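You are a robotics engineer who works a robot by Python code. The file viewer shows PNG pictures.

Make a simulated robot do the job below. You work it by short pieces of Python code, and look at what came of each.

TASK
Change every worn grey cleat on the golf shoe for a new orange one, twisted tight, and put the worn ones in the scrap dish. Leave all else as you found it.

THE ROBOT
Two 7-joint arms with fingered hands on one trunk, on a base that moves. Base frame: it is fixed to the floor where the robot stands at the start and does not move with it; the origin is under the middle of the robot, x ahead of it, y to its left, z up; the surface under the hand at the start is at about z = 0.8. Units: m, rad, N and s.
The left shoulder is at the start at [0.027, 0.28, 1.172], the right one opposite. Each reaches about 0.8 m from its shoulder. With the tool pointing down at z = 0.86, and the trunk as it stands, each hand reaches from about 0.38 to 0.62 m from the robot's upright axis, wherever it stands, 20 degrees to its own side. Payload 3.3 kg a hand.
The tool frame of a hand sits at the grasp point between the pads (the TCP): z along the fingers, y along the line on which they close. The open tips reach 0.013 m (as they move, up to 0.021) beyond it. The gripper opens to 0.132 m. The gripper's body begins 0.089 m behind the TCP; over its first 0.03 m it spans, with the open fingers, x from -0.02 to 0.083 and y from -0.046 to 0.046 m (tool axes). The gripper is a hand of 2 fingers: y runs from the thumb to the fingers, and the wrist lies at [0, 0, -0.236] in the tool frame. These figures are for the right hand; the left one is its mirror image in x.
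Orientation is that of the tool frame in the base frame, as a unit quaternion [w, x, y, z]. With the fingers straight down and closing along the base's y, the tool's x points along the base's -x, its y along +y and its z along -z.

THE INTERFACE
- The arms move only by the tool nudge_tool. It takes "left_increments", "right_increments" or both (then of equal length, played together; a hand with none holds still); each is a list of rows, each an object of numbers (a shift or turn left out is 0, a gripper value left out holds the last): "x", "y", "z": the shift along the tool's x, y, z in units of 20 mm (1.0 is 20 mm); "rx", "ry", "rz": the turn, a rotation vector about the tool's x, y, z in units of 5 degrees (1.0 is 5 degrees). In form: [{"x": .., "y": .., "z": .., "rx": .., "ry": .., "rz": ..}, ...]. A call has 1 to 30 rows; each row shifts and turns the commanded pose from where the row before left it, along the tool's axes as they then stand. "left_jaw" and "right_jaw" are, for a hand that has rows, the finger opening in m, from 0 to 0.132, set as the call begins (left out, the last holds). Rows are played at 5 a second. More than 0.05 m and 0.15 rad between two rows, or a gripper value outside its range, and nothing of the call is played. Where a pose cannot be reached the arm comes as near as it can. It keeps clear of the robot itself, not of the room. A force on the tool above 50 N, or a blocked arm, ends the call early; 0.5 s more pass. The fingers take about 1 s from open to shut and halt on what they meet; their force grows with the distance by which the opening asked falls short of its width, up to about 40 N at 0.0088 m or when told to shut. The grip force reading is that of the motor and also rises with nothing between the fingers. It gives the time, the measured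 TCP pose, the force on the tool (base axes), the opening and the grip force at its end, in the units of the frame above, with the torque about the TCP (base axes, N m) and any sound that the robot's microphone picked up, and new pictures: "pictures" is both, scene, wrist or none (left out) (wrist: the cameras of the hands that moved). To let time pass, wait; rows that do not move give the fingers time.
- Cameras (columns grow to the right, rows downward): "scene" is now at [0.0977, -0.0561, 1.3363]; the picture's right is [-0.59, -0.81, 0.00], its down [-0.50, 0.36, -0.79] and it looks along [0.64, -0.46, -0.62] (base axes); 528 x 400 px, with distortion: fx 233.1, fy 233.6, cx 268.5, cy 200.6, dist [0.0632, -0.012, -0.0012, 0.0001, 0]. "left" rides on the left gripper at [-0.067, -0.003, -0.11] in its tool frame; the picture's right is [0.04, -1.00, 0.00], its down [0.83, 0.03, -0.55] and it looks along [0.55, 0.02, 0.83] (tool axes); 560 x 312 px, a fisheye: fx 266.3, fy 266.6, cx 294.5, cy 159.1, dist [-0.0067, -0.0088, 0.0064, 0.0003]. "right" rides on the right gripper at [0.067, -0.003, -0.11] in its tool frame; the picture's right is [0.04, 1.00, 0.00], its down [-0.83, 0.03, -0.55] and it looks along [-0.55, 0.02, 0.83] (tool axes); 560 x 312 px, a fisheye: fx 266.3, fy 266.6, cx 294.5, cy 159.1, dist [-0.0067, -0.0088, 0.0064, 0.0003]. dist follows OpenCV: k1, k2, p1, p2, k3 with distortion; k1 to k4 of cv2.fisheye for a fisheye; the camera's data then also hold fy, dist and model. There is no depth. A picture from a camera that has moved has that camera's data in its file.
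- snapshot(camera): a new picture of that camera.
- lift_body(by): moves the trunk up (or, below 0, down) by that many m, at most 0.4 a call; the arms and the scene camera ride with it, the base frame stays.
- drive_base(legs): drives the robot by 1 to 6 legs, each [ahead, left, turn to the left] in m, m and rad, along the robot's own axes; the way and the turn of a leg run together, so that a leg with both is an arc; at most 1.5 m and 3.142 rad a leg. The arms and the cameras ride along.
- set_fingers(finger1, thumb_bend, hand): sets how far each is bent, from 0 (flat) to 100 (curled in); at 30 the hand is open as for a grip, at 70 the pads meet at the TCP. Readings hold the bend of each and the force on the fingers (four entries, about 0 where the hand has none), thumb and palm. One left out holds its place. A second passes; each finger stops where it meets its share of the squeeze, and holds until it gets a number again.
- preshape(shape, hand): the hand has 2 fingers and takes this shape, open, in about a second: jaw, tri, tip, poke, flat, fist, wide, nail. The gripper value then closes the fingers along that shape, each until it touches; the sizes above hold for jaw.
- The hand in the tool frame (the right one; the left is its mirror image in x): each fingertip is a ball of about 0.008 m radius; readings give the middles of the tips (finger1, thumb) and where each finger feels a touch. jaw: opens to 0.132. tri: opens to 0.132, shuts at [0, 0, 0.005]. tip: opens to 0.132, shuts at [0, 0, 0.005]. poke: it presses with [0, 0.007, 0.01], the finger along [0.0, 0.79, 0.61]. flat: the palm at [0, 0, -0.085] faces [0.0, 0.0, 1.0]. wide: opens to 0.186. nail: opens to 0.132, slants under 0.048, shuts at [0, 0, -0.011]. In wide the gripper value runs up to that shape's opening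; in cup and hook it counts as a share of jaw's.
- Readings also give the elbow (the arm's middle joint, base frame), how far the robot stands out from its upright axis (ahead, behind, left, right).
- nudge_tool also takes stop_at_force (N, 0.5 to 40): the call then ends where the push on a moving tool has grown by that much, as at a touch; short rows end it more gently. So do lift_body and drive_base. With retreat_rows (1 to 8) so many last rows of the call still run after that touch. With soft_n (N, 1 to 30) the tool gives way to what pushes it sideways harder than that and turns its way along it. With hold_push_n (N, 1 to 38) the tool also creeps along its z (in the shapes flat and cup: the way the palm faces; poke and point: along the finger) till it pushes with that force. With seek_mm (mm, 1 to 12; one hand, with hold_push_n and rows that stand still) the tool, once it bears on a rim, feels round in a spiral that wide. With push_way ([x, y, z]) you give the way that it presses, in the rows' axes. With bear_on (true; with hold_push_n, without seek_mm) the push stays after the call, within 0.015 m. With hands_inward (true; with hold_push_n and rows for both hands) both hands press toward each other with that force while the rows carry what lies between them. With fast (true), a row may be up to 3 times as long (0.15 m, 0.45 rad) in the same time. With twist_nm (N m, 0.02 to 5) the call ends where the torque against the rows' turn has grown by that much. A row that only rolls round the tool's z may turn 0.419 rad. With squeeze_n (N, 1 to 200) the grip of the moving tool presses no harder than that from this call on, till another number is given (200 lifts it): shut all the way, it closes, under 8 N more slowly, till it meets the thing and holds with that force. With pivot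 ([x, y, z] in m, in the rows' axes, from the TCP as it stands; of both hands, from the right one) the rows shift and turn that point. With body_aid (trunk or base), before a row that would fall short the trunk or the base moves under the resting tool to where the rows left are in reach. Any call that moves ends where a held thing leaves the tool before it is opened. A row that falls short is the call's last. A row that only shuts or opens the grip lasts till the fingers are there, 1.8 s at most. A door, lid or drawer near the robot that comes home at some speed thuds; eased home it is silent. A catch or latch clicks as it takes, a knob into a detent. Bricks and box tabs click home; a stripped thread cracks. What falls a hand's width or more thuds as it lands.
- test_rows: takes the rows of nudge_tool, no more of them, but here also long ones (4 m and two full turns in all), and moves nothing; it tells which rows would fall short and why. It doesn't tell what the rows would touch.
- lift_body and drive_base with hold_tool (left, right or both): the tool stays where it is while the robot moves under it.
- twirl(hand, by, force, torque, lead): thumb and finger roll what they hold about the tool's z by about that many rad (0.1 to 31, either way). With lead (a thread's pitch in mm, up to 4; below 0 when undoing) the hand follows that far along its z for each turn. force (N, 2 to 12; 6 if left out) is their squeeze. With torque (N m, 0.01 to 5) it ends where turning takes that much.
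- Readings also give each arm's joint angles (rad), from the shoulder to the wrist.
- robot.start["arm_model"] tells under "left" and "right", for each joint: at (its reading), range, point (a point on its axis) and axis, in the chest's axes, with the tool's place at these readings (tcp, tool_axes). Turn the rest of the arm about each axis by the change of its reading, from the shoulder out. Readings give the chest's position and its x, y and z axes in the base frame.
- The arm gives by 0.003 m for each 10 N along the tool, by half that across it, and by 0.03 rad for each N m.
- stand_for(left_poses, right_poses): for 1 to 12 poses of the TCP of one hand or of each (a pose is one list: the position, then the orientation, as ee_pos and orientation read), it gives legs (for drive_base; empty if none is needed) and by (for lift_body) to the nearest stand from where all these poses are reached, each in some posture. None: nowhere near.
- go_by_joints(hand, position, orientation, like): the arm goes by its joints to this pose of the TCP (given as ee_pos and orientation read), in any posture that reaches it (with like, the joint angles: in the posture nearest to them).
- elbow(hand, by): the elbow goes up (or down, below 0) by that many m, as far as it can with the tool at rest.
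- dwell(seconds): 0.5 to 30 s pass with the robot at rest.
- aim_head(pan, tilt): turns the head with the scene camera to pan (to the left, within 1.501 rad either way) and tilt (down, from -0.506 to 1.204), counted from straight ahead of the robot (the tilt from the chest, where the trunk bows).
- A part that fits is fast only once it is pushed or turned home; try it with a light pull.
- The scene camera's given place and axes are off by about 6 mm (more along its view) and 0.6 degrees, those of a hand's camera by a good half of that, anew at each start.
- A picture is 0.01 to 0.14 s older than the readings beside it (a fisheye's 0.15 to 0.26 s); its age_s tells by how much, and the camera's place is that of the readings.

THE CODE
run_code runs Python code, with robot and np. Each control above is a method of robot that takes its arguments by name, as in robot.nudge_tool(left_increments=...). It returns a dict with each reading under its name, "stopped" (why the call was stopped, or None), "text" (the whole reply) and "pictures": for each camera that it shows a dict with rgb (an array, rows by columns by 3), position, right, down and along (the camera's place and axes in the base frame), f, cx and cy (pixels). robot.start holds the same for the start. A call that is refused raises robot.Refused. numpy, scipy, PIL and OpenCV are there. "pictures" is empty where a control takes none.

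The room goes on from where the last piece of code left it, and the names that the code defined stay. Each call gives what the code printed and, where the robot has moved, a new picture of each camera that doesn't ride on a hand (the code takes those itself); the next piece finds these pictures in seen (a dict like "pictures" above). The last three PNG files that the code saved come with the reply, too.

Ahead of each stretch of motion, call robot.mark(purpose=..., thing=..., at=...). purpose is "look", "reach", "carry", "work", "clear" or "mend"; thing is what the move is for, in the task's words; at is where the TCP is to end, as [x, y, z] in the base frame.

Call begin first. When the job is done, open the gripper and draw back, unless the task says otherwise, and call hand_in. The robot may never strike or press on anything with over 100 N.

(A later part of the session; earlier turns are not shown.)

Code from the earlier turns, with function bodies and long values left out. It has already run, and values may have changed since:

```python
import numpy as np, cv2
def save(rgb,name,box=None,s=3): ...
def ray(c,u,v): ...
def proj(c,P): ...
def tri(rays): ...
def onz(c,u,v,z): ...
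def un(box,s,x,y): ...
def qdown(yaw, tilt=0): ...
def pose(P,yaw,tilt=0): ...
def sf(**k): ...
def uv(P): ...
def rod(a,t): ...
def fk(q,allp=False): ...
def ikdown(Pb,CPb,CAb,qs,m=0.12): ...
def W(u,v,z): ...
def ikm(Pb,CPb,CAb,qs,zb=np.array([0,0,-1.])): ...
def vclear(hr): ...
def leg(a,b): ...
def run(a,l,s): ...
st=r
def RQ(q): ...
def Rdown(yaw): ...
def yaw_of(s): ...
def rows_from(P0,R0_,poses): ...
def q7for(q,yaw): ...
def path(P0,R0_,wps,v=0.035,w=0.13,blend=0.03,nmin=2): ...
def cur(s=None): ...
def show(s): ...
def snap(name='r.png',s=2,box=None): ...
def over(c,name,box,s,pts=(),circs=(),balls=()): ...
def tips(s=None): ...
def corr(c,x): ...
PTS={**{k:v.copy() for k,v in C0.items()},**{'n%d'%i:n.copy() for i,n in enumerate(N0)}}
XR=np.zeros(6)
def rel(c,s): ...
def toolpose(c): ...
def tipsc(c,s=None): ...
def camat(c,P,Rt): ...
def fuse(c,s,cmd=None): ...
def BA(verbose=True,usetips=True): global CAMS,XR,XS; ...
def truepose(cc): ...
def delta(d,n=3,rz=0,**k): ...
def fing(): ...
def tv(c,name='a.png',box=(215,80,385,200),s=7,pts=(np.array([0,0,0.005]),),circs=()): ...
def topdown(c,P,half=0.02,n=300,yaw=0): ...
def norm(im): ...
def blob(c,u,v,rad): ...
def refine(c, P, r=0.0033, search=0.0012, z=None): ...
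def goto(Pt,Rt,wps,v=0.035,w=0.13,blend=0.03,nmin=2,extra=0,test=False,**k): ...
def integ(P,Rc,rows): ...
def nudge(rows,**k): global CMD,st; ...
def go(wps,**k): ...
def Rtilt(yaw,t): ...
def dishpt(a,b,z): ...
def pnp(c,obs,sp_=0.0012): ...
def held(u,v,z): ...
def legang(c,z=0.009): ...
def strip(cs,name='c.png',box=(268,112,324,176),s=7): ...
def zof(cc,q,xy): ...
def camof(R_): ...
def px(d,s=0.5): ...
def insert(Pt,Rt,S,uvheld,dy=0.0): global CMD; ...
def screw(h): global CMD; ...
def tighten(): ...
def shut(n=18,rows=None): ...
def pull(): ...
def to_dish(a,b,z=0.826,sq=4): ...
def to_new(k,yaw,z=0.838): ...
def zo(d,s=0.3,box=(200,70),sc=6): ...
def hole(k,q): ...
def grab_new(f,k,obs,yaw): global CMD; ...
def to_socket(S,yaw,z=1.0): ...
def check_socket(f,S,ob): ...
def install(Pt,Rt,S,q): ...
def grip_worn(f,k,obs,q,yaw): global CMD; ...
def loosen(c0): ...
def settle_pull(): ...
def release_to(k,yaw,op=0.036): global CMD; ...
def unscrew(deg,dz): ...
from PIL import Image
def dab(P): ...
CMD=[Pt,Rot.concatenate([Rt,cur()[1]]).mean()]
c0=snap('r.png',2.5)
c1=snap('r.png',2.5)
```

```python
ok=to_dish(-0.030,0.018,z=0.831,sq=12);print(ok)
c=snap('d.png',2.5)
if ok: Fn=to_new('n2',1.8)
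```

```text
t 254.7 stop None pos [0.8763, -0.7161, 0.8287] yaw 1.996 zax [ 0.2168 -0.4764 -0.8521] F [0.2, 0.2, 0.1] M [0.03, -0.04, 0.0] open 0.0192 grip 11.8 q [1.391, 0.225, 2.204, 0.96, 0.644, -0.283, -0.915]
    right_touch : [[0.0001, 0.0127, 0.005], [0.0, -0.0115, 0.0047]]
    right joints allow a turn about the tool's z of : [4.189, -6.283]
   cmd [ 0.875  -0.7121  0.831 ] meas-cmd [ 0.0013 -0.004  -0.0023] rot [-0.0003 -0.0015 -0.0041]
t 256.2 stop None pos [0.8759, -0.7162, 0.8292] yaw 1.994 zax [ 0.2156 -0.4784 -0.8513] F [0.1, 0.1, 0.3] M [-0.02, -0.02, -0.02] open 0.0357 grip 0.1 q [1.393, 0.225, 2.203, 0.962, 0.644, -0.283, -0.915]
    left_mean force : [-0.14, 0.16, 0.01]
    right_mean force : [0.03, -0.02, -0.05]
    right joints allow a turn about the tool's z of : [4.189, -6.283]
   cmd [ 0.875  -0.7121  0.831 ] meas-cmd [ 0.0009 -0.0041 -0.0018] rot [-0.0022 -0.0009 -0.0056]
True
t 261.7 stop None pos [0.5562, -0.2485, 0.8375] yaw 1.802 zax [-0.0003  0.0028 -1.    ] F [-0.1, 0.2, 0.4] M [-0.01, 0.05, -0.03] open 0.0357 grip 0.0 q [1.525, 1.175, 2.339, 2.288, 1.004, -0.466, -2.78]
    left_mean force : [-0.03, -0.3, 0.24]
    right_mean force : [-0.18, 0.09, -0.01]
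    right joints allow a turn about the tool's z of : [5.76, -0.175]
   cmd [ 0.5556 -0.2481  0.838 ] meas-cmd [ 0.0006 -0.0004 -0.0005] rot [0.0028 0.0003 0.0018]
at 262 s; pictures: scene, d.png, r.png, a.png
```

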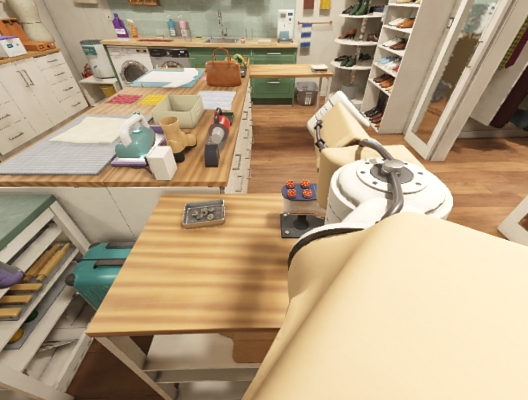

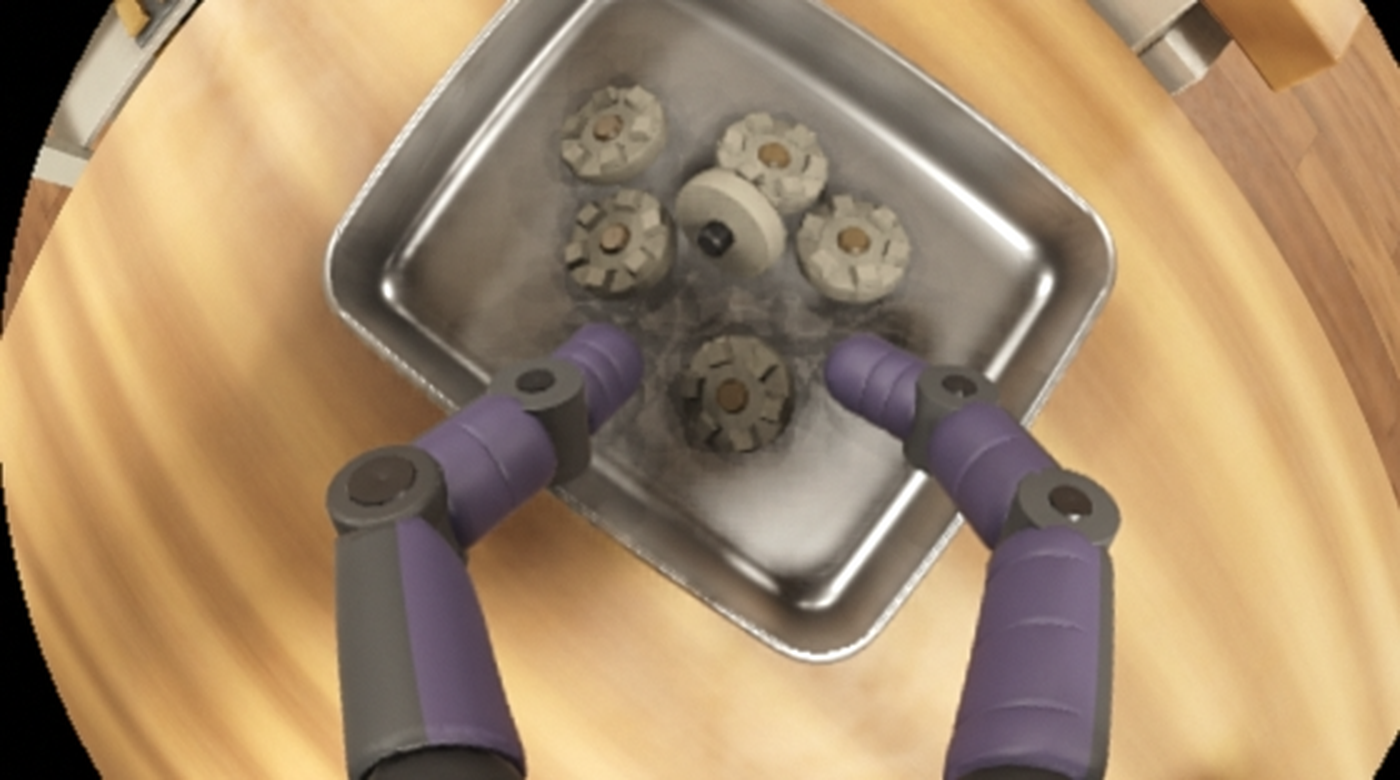

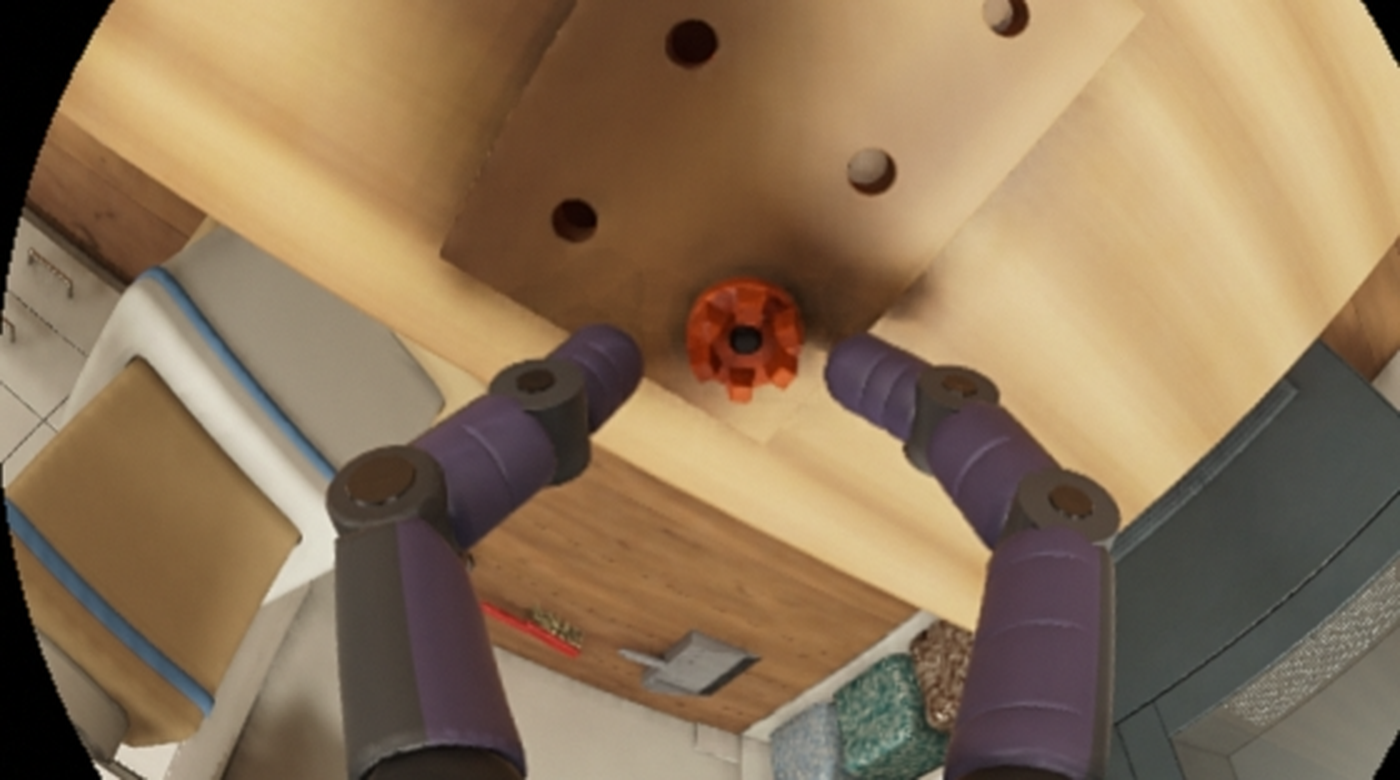

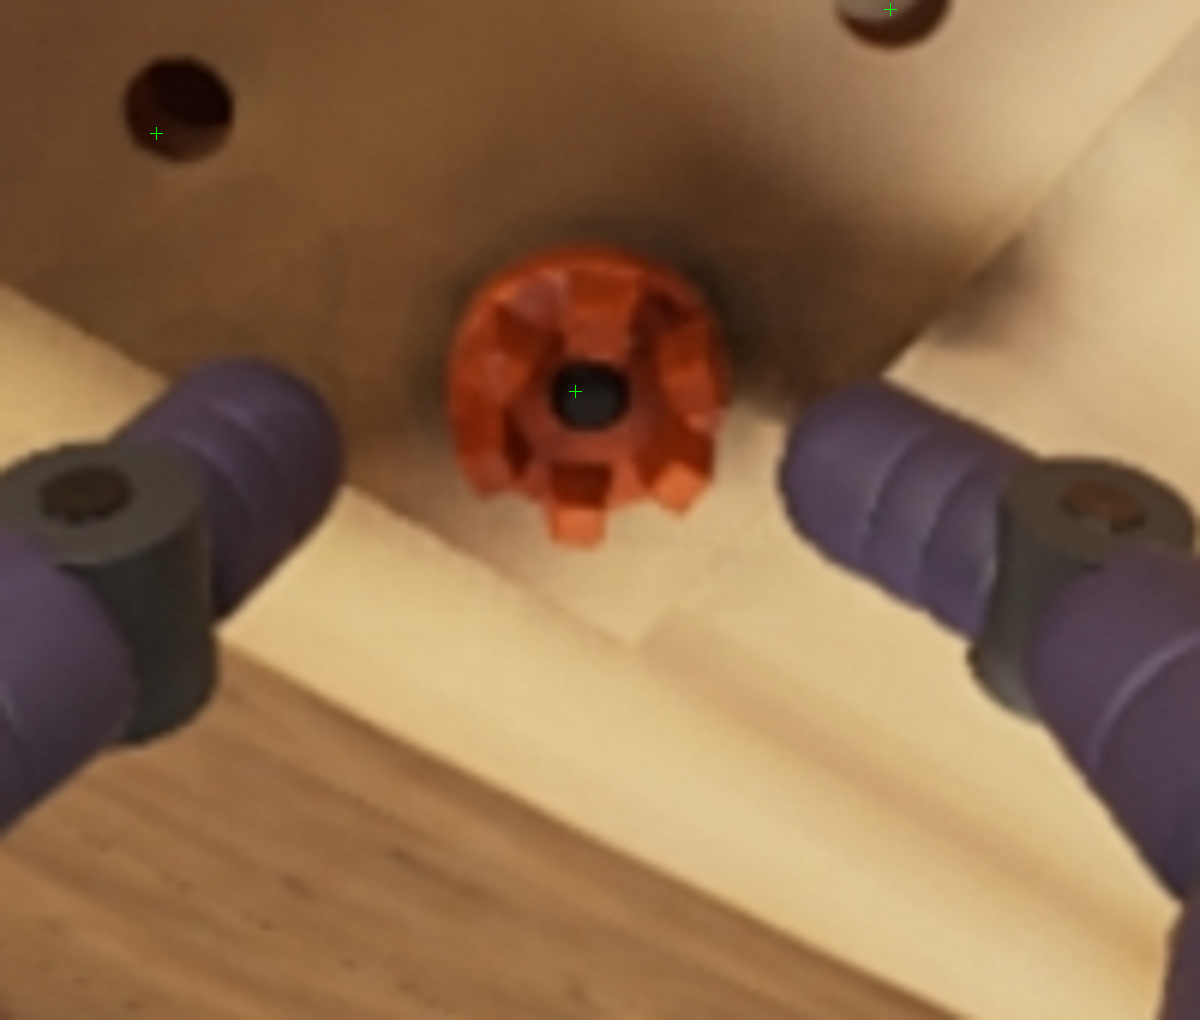

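```python
ob=zo({'n2':(590,396)},0.2)+hole('n5',(574,220))+hole('n4',(692,43))+hole('n1',(872,171))+hole('n0',(1006,14))
ok=grab_new(Fn,'n2',ob,1.62);print(ok)
```

```text
pnp res [-0.9 -0.8  0.9  1.7  0.1  0.4  0.7  1.1  1.  -0.9]
[ 0.5573 -0.2477  0.8369] [ 0.0018  0.0004 -0.0011] [-0.0005  0.0014 -1.    ]
t 262.6 stop None pos [0.5553, -0.2501, 0.8279] yaw 1.619 zax [-0.0001  0.0028 -1.    ] F [0.4, -0.1, 1.6] M [-0.04, 0.02, -0.02] open 0.036 grip 0.1 q [1.52, 1.196, 2.389, 2.251, 0.944, -0.468, -2.566]
    right_touch : [[0.002, 0.0245, 0.0132], [0.0042, -0.0301, 0.0137]]
    right joints allow a turn about the tool's z of : [5.585, -0.349]
   cmd [ 0.5538 -0.2484  0.829 ] meas-cmd [ 0.0015 -0.0017 -0.0011] rot [ 0.0028  0.0001 -0.0011]
t 263.7 stop None pos [0.5557, -0.2505, 0.8277] yaw 1.620 zax [ 0.0042  0.0015 -1.    ] F [-0.1, 0.2, 0.9] M [0.04, -0.03, 0.0] open 0.0209 grip 17.7 q [1.52, 1.196, 2.389, 2.25, 0.946, -0.466, -2.567]
    left_mean force : [-0.06, -0.21, 0.03]
    right_mean force : [0.43, 0.3, 1.95]
    right_touch : [[0.0006, 0.0125, 0.0053], [-0.0004, -0.0126, 0.0063]]
    right joints allow a turn about the tool's z of : [5.585, -0.349]
   cmd [ 0.5538 -0.2484  0.829 ] meas-cmd [ 0.0019 -0.0021 -0.0013] rot [ 0.0015 -0.0042  0.0003]
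{'bend': [64.0, 64.0], 'finger forces': [10.6, 0.0, 0.0, 0.1, 11.8, 0.0], 'fingertips': [[-0.0002, 0.0177, 0.0059], [0.0002, -0.0178, 0.0047]], 'touch': [[0.0006, 0.0125, 0.0053], [-0.0004, -0.0126, 0.0063]]}
True
at 264 s; pictures: scene, r.png, b.png
```

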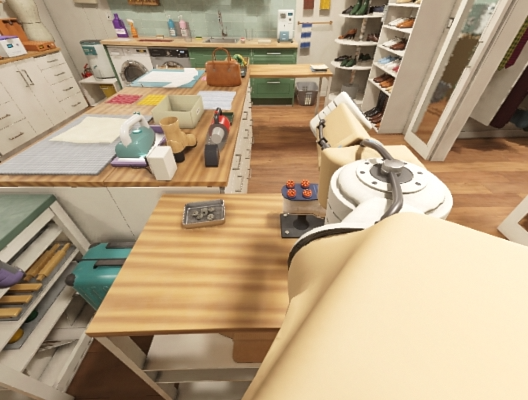

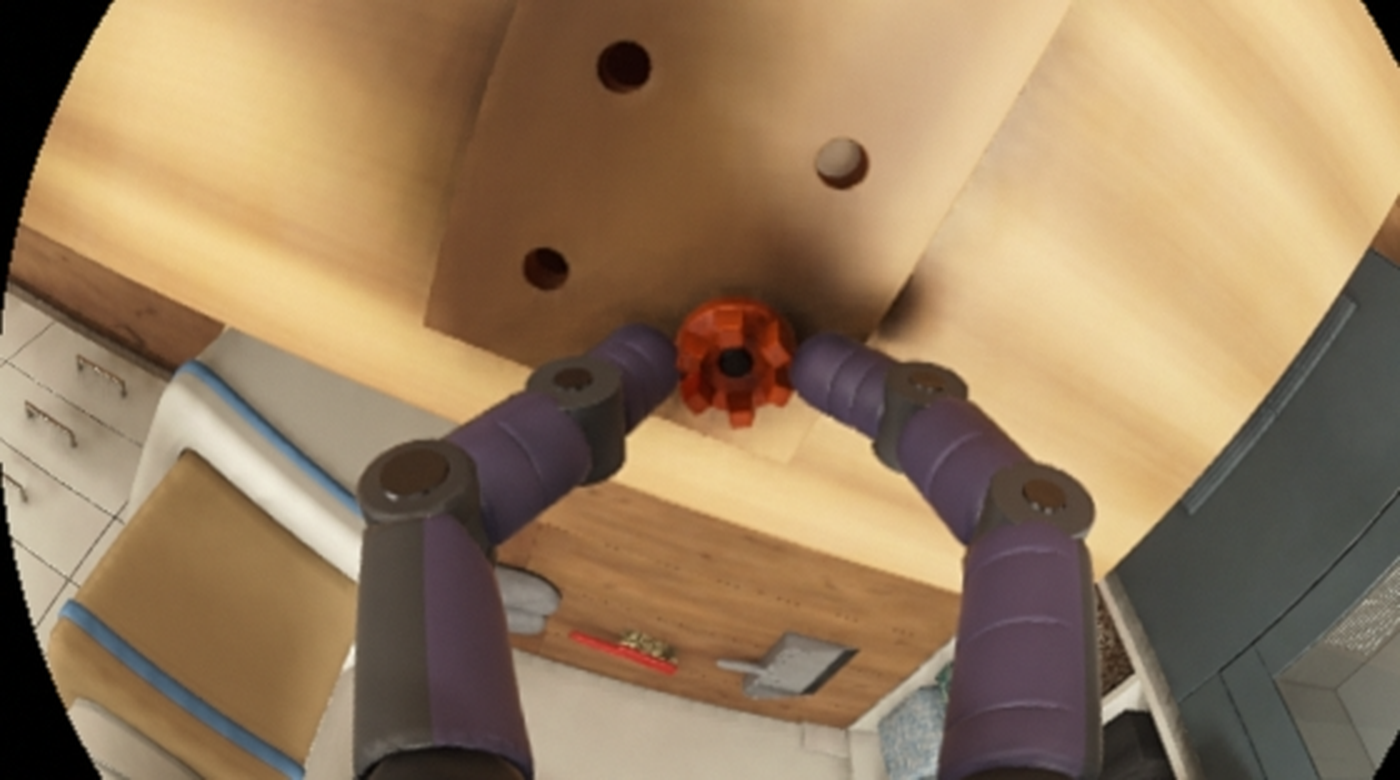

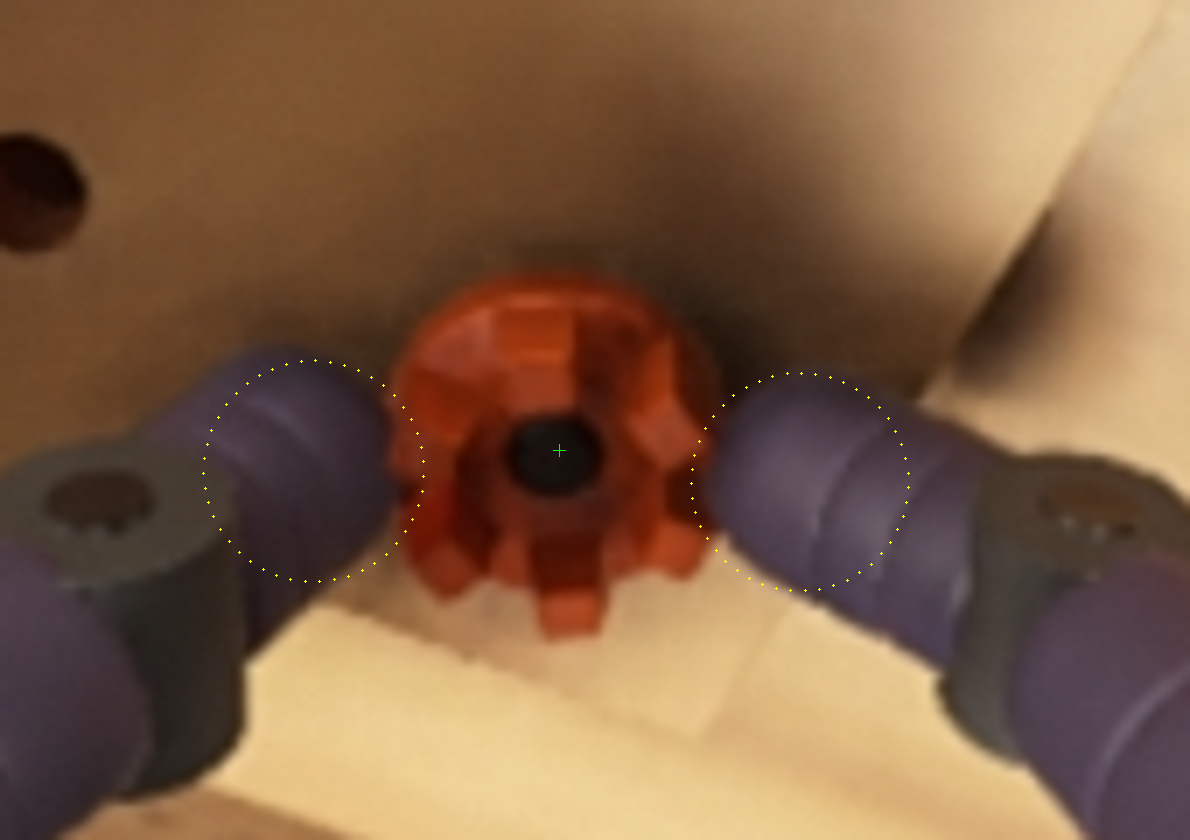

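```python
Fs=to_socket(PTS['A'],1.8)
```

```text
t 267.8 stop None pos [0.3787, -0.4914, 1.0003] yaw 1.799 zax [-0.0022 -0.0059 -1.    ] F [-0.1, 0.9, -0.8] M [-0.02, 0.0, 0.01] open 0.021 grip 18.1 q [2.599, 1.187, 1.281, 1.002, 1.133, 0.63, -1.836]
    left_mean force : [-0.25, -0.1, 0.21]
    right_mean force : [0.11, -0.32, 0.09]
    right_touch : [[-0.0001, 0.0126, 0.0044], [-0.0003, -0.0118, 0.0047]]
    right joints allow a turn about the tool's z of : [5.236, -1.396]
   cmd [ 0.3786 -0.4913  1.    ] meas-cmd [ 0.0001 -0.0001  0.0003] rot [-0.0059  0.0022 -0.001 ]
at 268 s; pictures: scene, r.png, a.png
```

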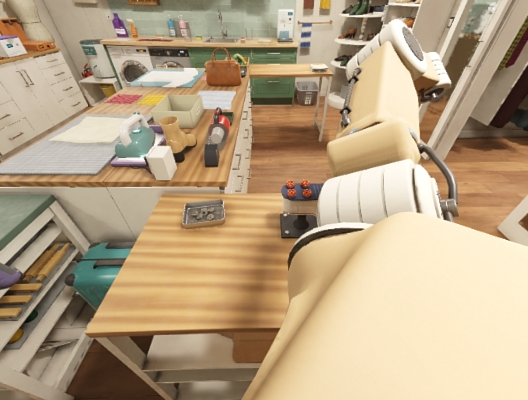

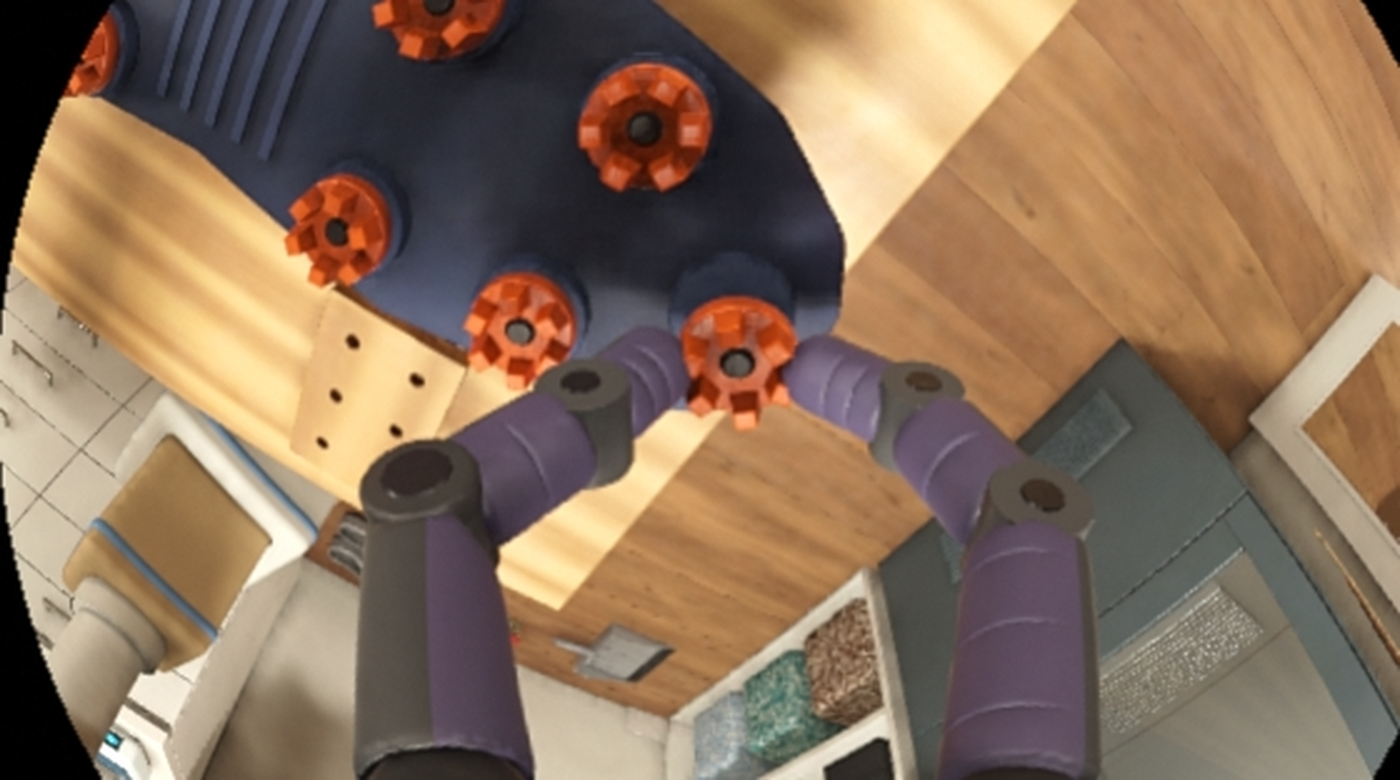

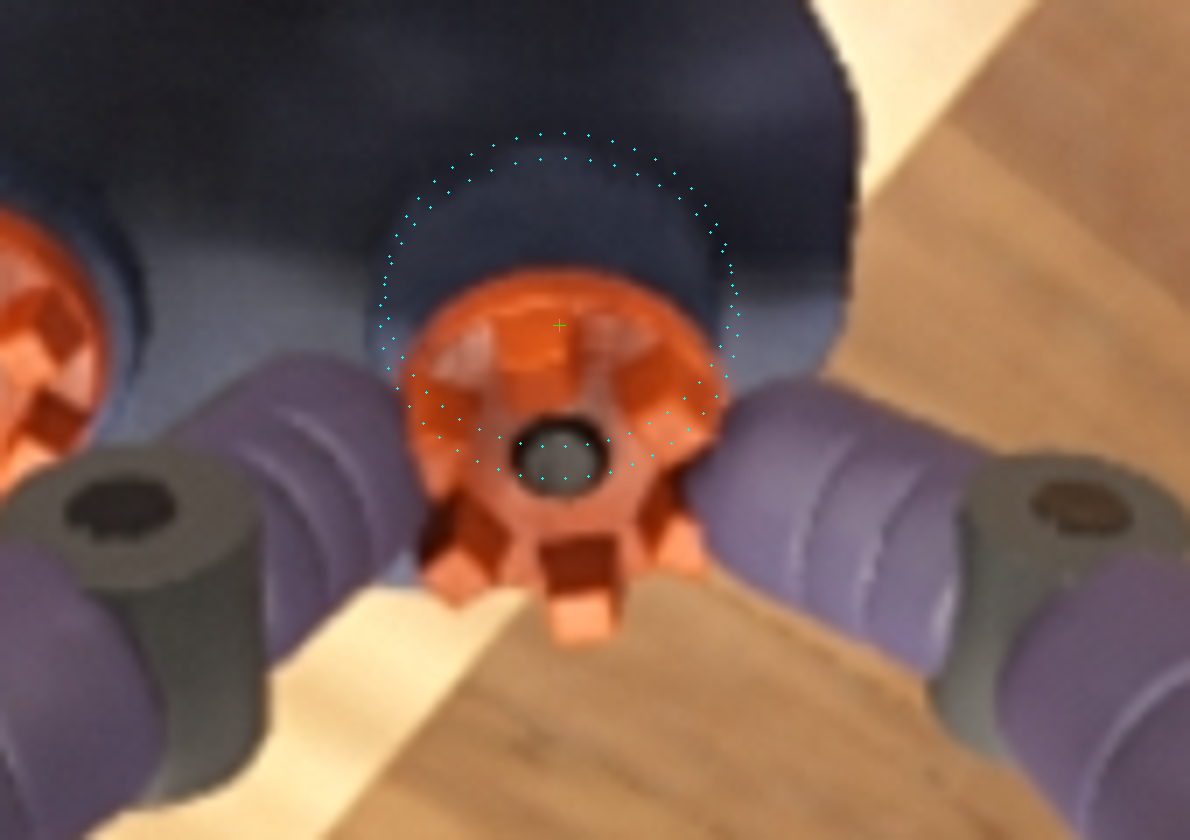

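```python
cc=corr(Fs,XR)
for k in ['B','o1','D','C']: print(k,(proj(cc,PTS[k])+0.5)*2.5)
Pt,Rt=check_socket(Fs,PTS['A'],px({'B':(644,128),'o1':(519,331),'D':(336,232)},0.35))
```

```text
B [[647.8462 126.1153]]
o1 [[520.9384 331.2394]]
D [[339.0439 230.1916]]
C [[443.5733  -4.2979]]
pnp res [ 0.  -0.6 -1.   1.3  1.1 -0.6]
[ 0.378  -0.4914  1.0002] [-0.0006 -0.0001  0.0002] [-0.0025 -0.0038 -1.    ]
at 268 s; pictures: a.png
```

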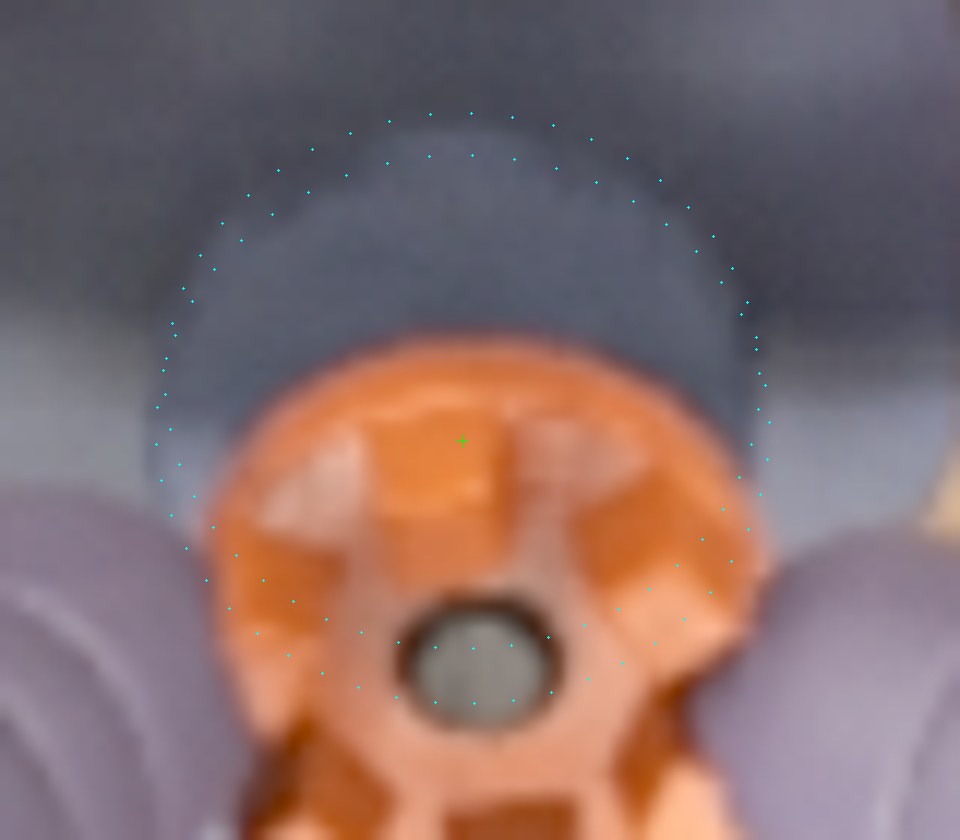

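```python
SA=PTS['A']+Rt.apply([-0.0005,-0.0006,0]);SA[2]=PTS['A'][2]
install(Pt,Rt,SA,(560,458))
```

```text
held [-0.0007  0.0001  0.009 ] corr [0.0013 0.0002 0.    ]
t 269.3 stop stopped in row 3 (right hand): the force on the tool changed by as much as was asked; the commanded pose now lies on the row's line, as far along as the tool got pos [0.3791, -0.492, 0.9887] yaw 1.799 zax [-0.0025 -0.0031 -1.    ] F [-0.7, 0.3, 0.4] M [0.01, 0.01, 0.01] open 0.0209 grip 17.9 q [2.552, 1.203, 1.33, 1.007, 1.11, 0.611, -1.847]
    right_touch : [[0.0002, 0.0132, 0.0044], [0.0004, -0.0109, 0.0054]]
    right joints allow a turn about the tool's z of : [5.236, -1.396]
    stopped in row 3 (right hand) : the force on the tool changed by as much as was asked; the commanded pose now lies on the row's line, as far along as the tool got
   cmd [ 0.38   -0.4911  0.9863] meas-cmd [-0.0009 -0.0009  0.0024] rot [-0.0031  0.0025 -0.001 ]
t 274.3 stop stopped in row 23 (right hand): the torque grew by the amount asked; the commanded pose is now the measured one pos [0.3801, -0.492, 0.9865] yaw -2.814 zax [-0.0072  0.0069 -1.    ] F [-2.0, -0.1, -0.2] M [0.0, 0.05, -0.07] open 0.0203 grip 18.0 q [2.951, 1.096, 1.438, 1.204, 0.452, 0.801, 2.3]
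    right_touch : [[0.0008, 0.0117, 0.0058], [-0.0005, -0.0125, 0.0046]]
    right joints allow a turn about the tool's z of : [0.698, -6.109]
    stopped in row 23 (right hand) : the torque grew by the amount asked; the commanded pose is now the measured one
   cmd [ 0.38   -0.4911  0.9885] meas-cmd [ 0.0001 -0.0009 -0.002 ] rot [0.0093 0.0043 0.7526]
turned 264.3198966434475
t 276.4 stop None pos [0.38, -0.4917, 0.9865] yaw -3.100 zax [-0.0022  0.008  -1.    ] F [-2.2, 0.7, -1.2] M [-0.03, -0.03, 0.42] open 0.0206 grip 24.6 q [2.904, 1.108, 1.421, 1.187, 0.548, 0.789, 2.649]
    left_mean force : [-0.46, -0.19, 0.04]
    right_mean force : [-1.86, 0.63, -0.7]
    right_touch : [[-0.0011, 0.0132, 0.0048], [0.0011, -0.0118, 0.0057]]
    right joints allow a turn about the tool's z of : [0.349, -6.283]
   cmd [ 0.3801 -0.492   0.9865] meas-cmd [-0.0001  0.0003  0.    ] rot [ 0.0011 -0.0051  0.0113]
{'bend': [65.0, 64.0], 'finger forces': [25.2, 0.0, 0.0, 0.2, 25.5, 0.0], 'fingertips': [[-0.0001, 0.0173, 0.0043], [-0.0007, -0.0161, 0.0044]], 'touch': [[-0.0011, 0.0132, 0.0048], [0.0011, -0.0118, 0.0057]]}
at 276 s; pictures: scene, b.png, r.png, c.png
```

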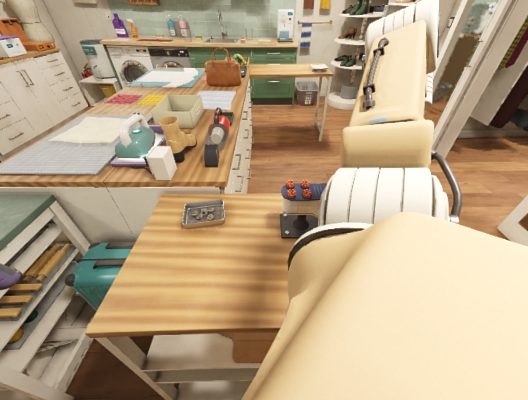

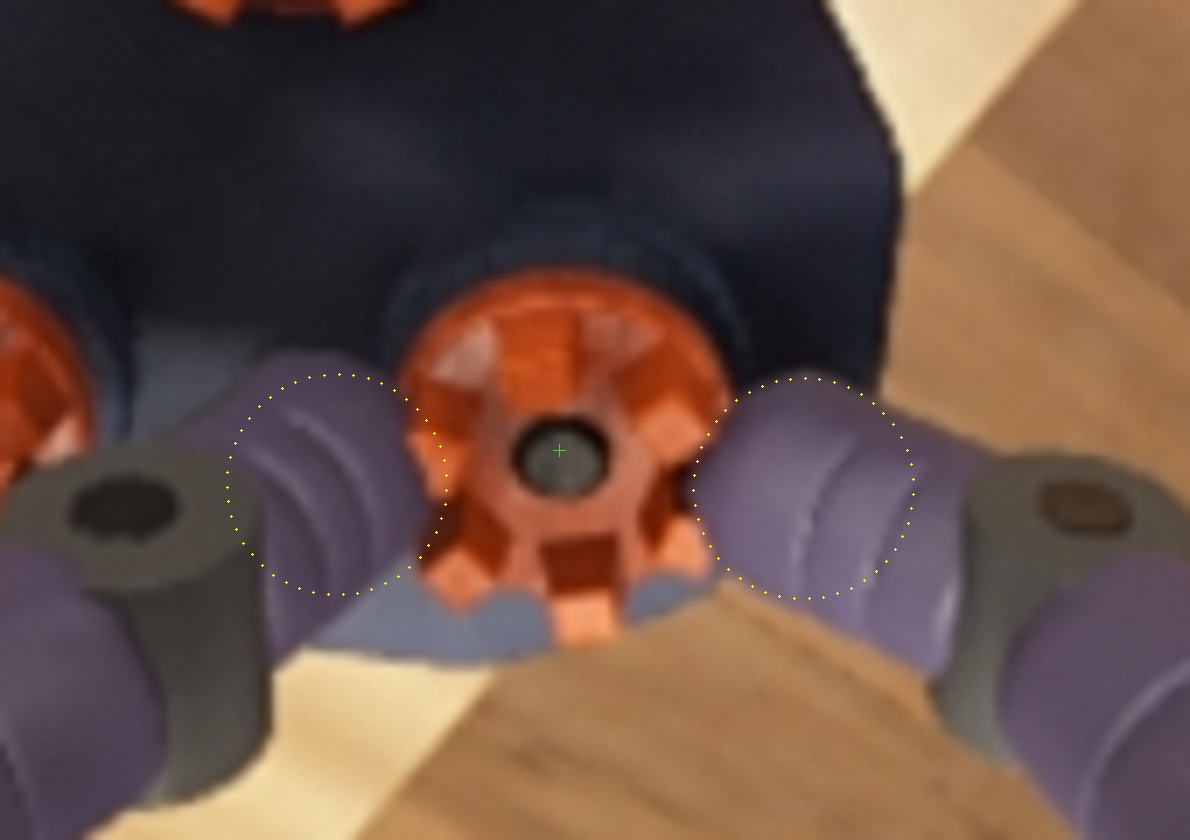

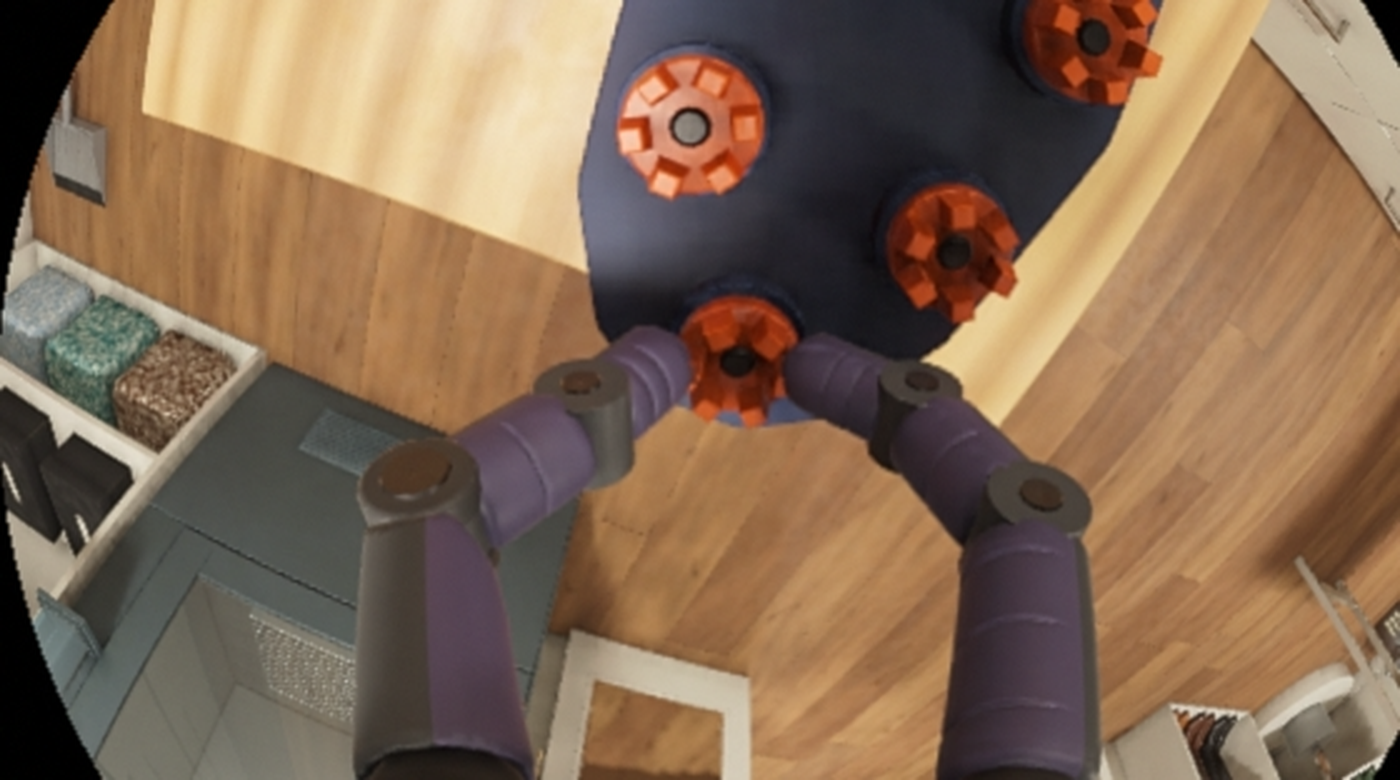

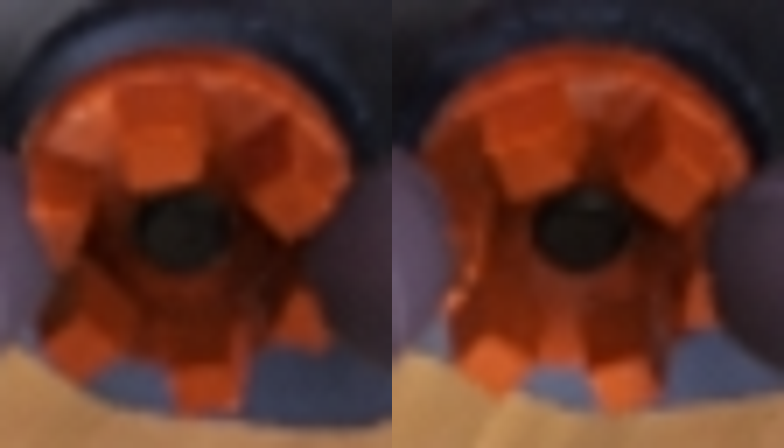

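```python
end=W(0.64,-0.25,1.13)
robot.mark(purpose='clear',thing='new orange cleat',at=[float(x) for x in end])
nudge([{'rz':-0.1},{}],right_jaw=0.034)
wps=[(np.r_[CMD[0][:2],1.04],CMD[1]),(end,Rdown(-1.95))]
rows=rows_from(*CMD,path(*CMD,wps,0.03,0.13,0.02,2))
print(len(rows),robot.test_rows(right_increments=rows)['text'])
nudge(rows[:3])
nudge(rows[3:]+[{}]*3,right_jaw=0.11)
c=snap('r.png',2.5)
cs=robot.snapshot(camera='scene')['pictures']['scene']
Image.fromarray(cs['rgb']).crop((160,150,360,260)).resize((1400,770),Image.BICUBIC).save('a.png')
```

```text
t 277.3 stop None pos [0.3798, -0.4919, 0.9865] yaw -3.108 zax [-0.0001  0.008  -1.    ] F [0.4, 0.2, 0.2] M [-0.02, 0.01, 0.03] open 0.034 grip 0.1 q [2.908, 1.112, 1.421, 1.18, 0.543, 0.794, 2.656]
    right joints allow a turn about the tool's z of : [0.349, -6.283]
   cmd [ 0.3801 -0.492   0.9865] meas-cmd [-0.0003  0.0001  0.    ] rot [ 0.0011 -0.007  -0.0054]
12 every row is in reach
right fingertips at the last pose, as now bent (base frame): [[0.532, -0.467, 1.125], [0.487, -0.449, 1.126]]
t 278.4 stop None pos [0.3901, -0.4893, 1.0467] yaw -3.023 zax [-0.0001  0.002  -1.    ] F [-0.7, 0.4, -0.3] M [0.02, 0.01, 0.03] open 0.0363 grip 0.1 q [2.936, 0.96, 1.37, 1.253, 0.609, 0.867, 2.602]
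    right joints allow a turn about the tool's z of : [0.349, -6.109]
   cmd [ 0.3896 -0.4896  1.0464] meas-cmd [0.0005 0.0003 0.0003] rot [-0.0042 -0.0069 -0.004 ]
t 281.7 stop None pos [0.5098, -0.4584, 1.1297] yaw -1.951 zax [ 0.0039 -0.0022 -1.    ] F [0.7, -1.3, -0.1] M [0.0, 0.0, 0.0] open 0.1073 grip 0.1 q [2.559, 0.518, 1.297, 1.745, 1.061, 0.726, 1.721]
    left_mean force : [-0.11, -0.09, 0.06]
    right_mean force : [-0.22, 0.25, 0.22]
    right joints allow a turn about the tool's z of : [1.396, -4.712]
   cmd [ 0.5114 -0.4589  1.13  ] meas-cmd [-0.0016  0.0005 -0.0003] rot [-0.0022 -0.0039 -0.0006]
at 282 s; pictures: scene, r.png, a.png
```

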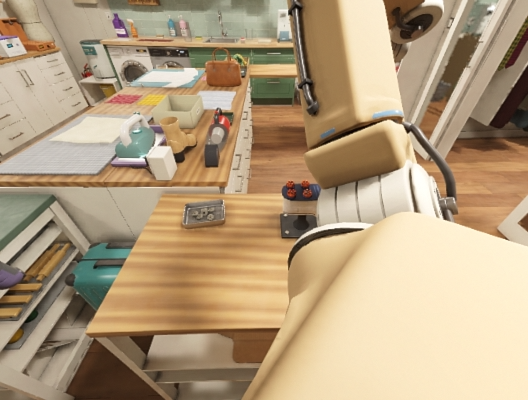

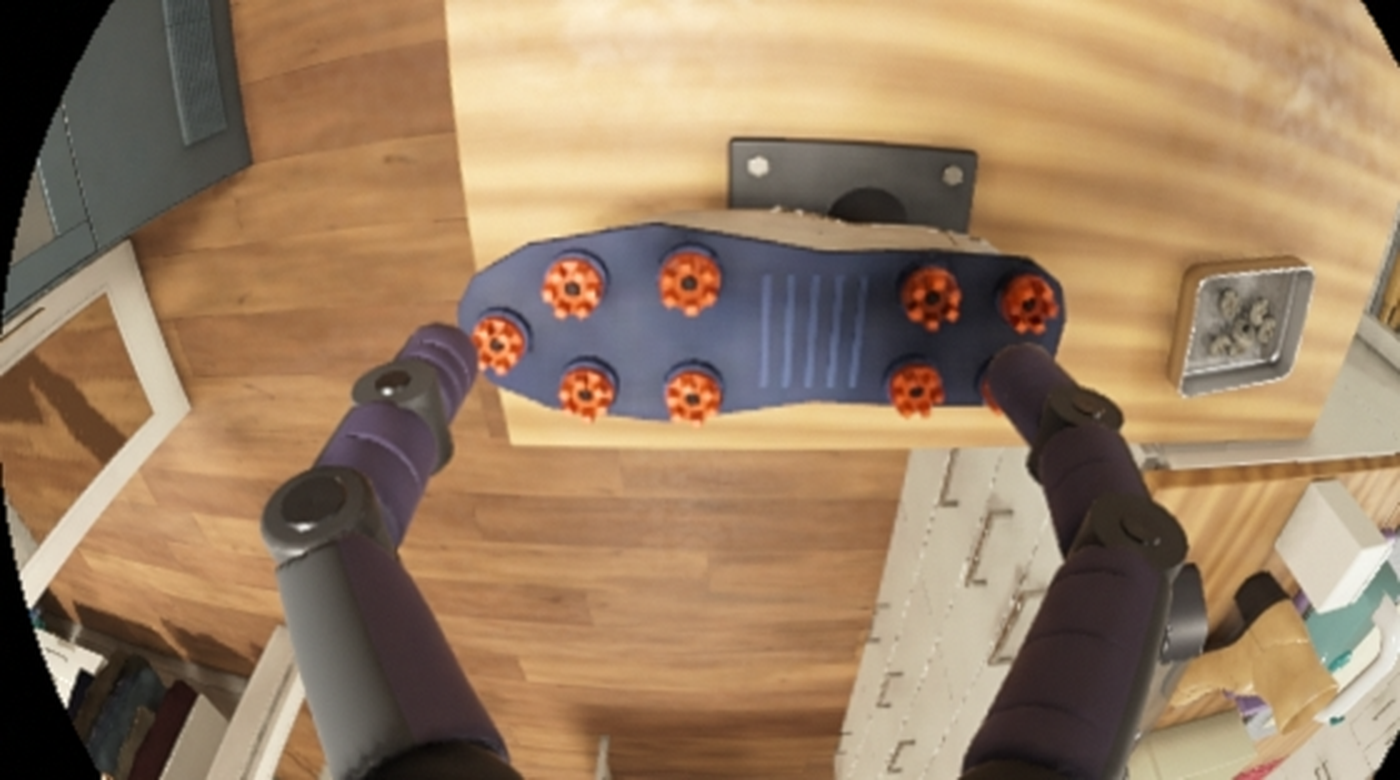

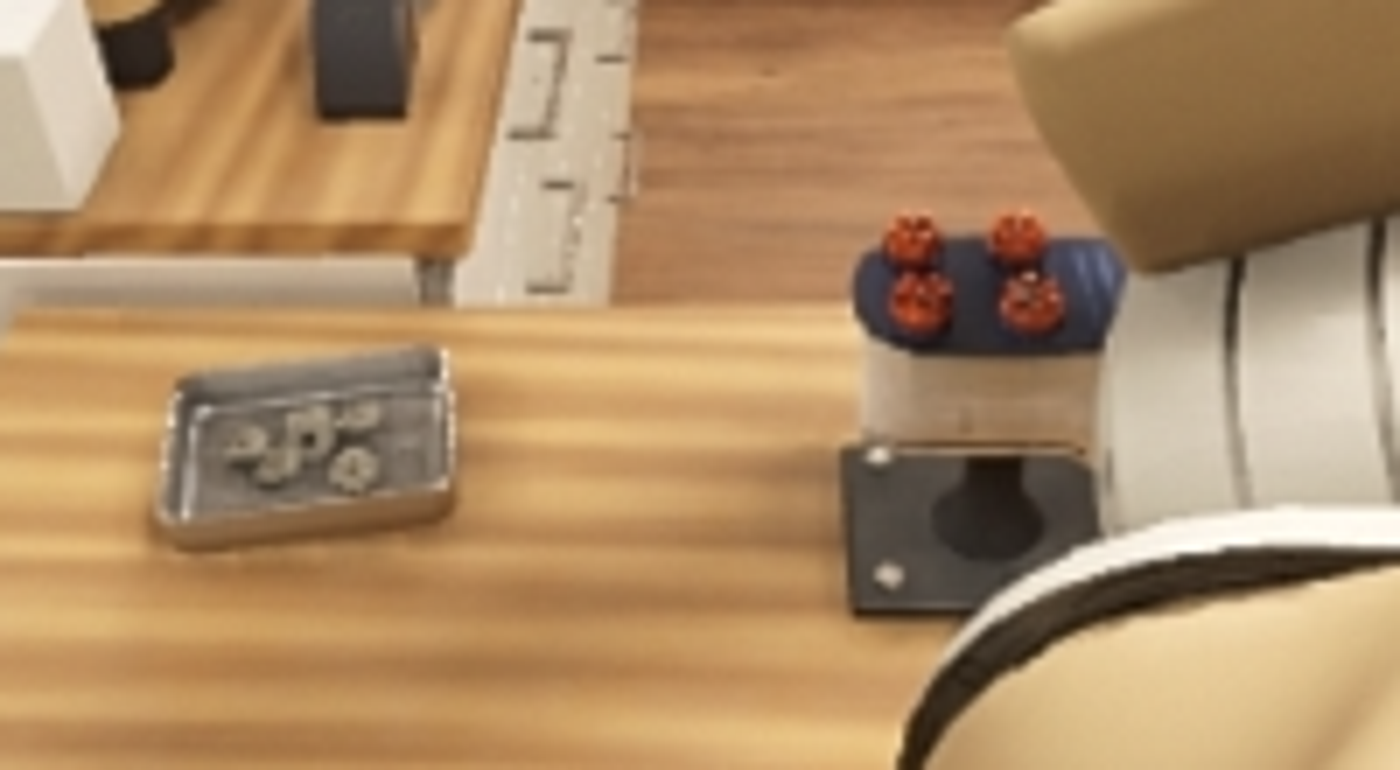

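Request:
hand_in()

```text
Handed in.
```

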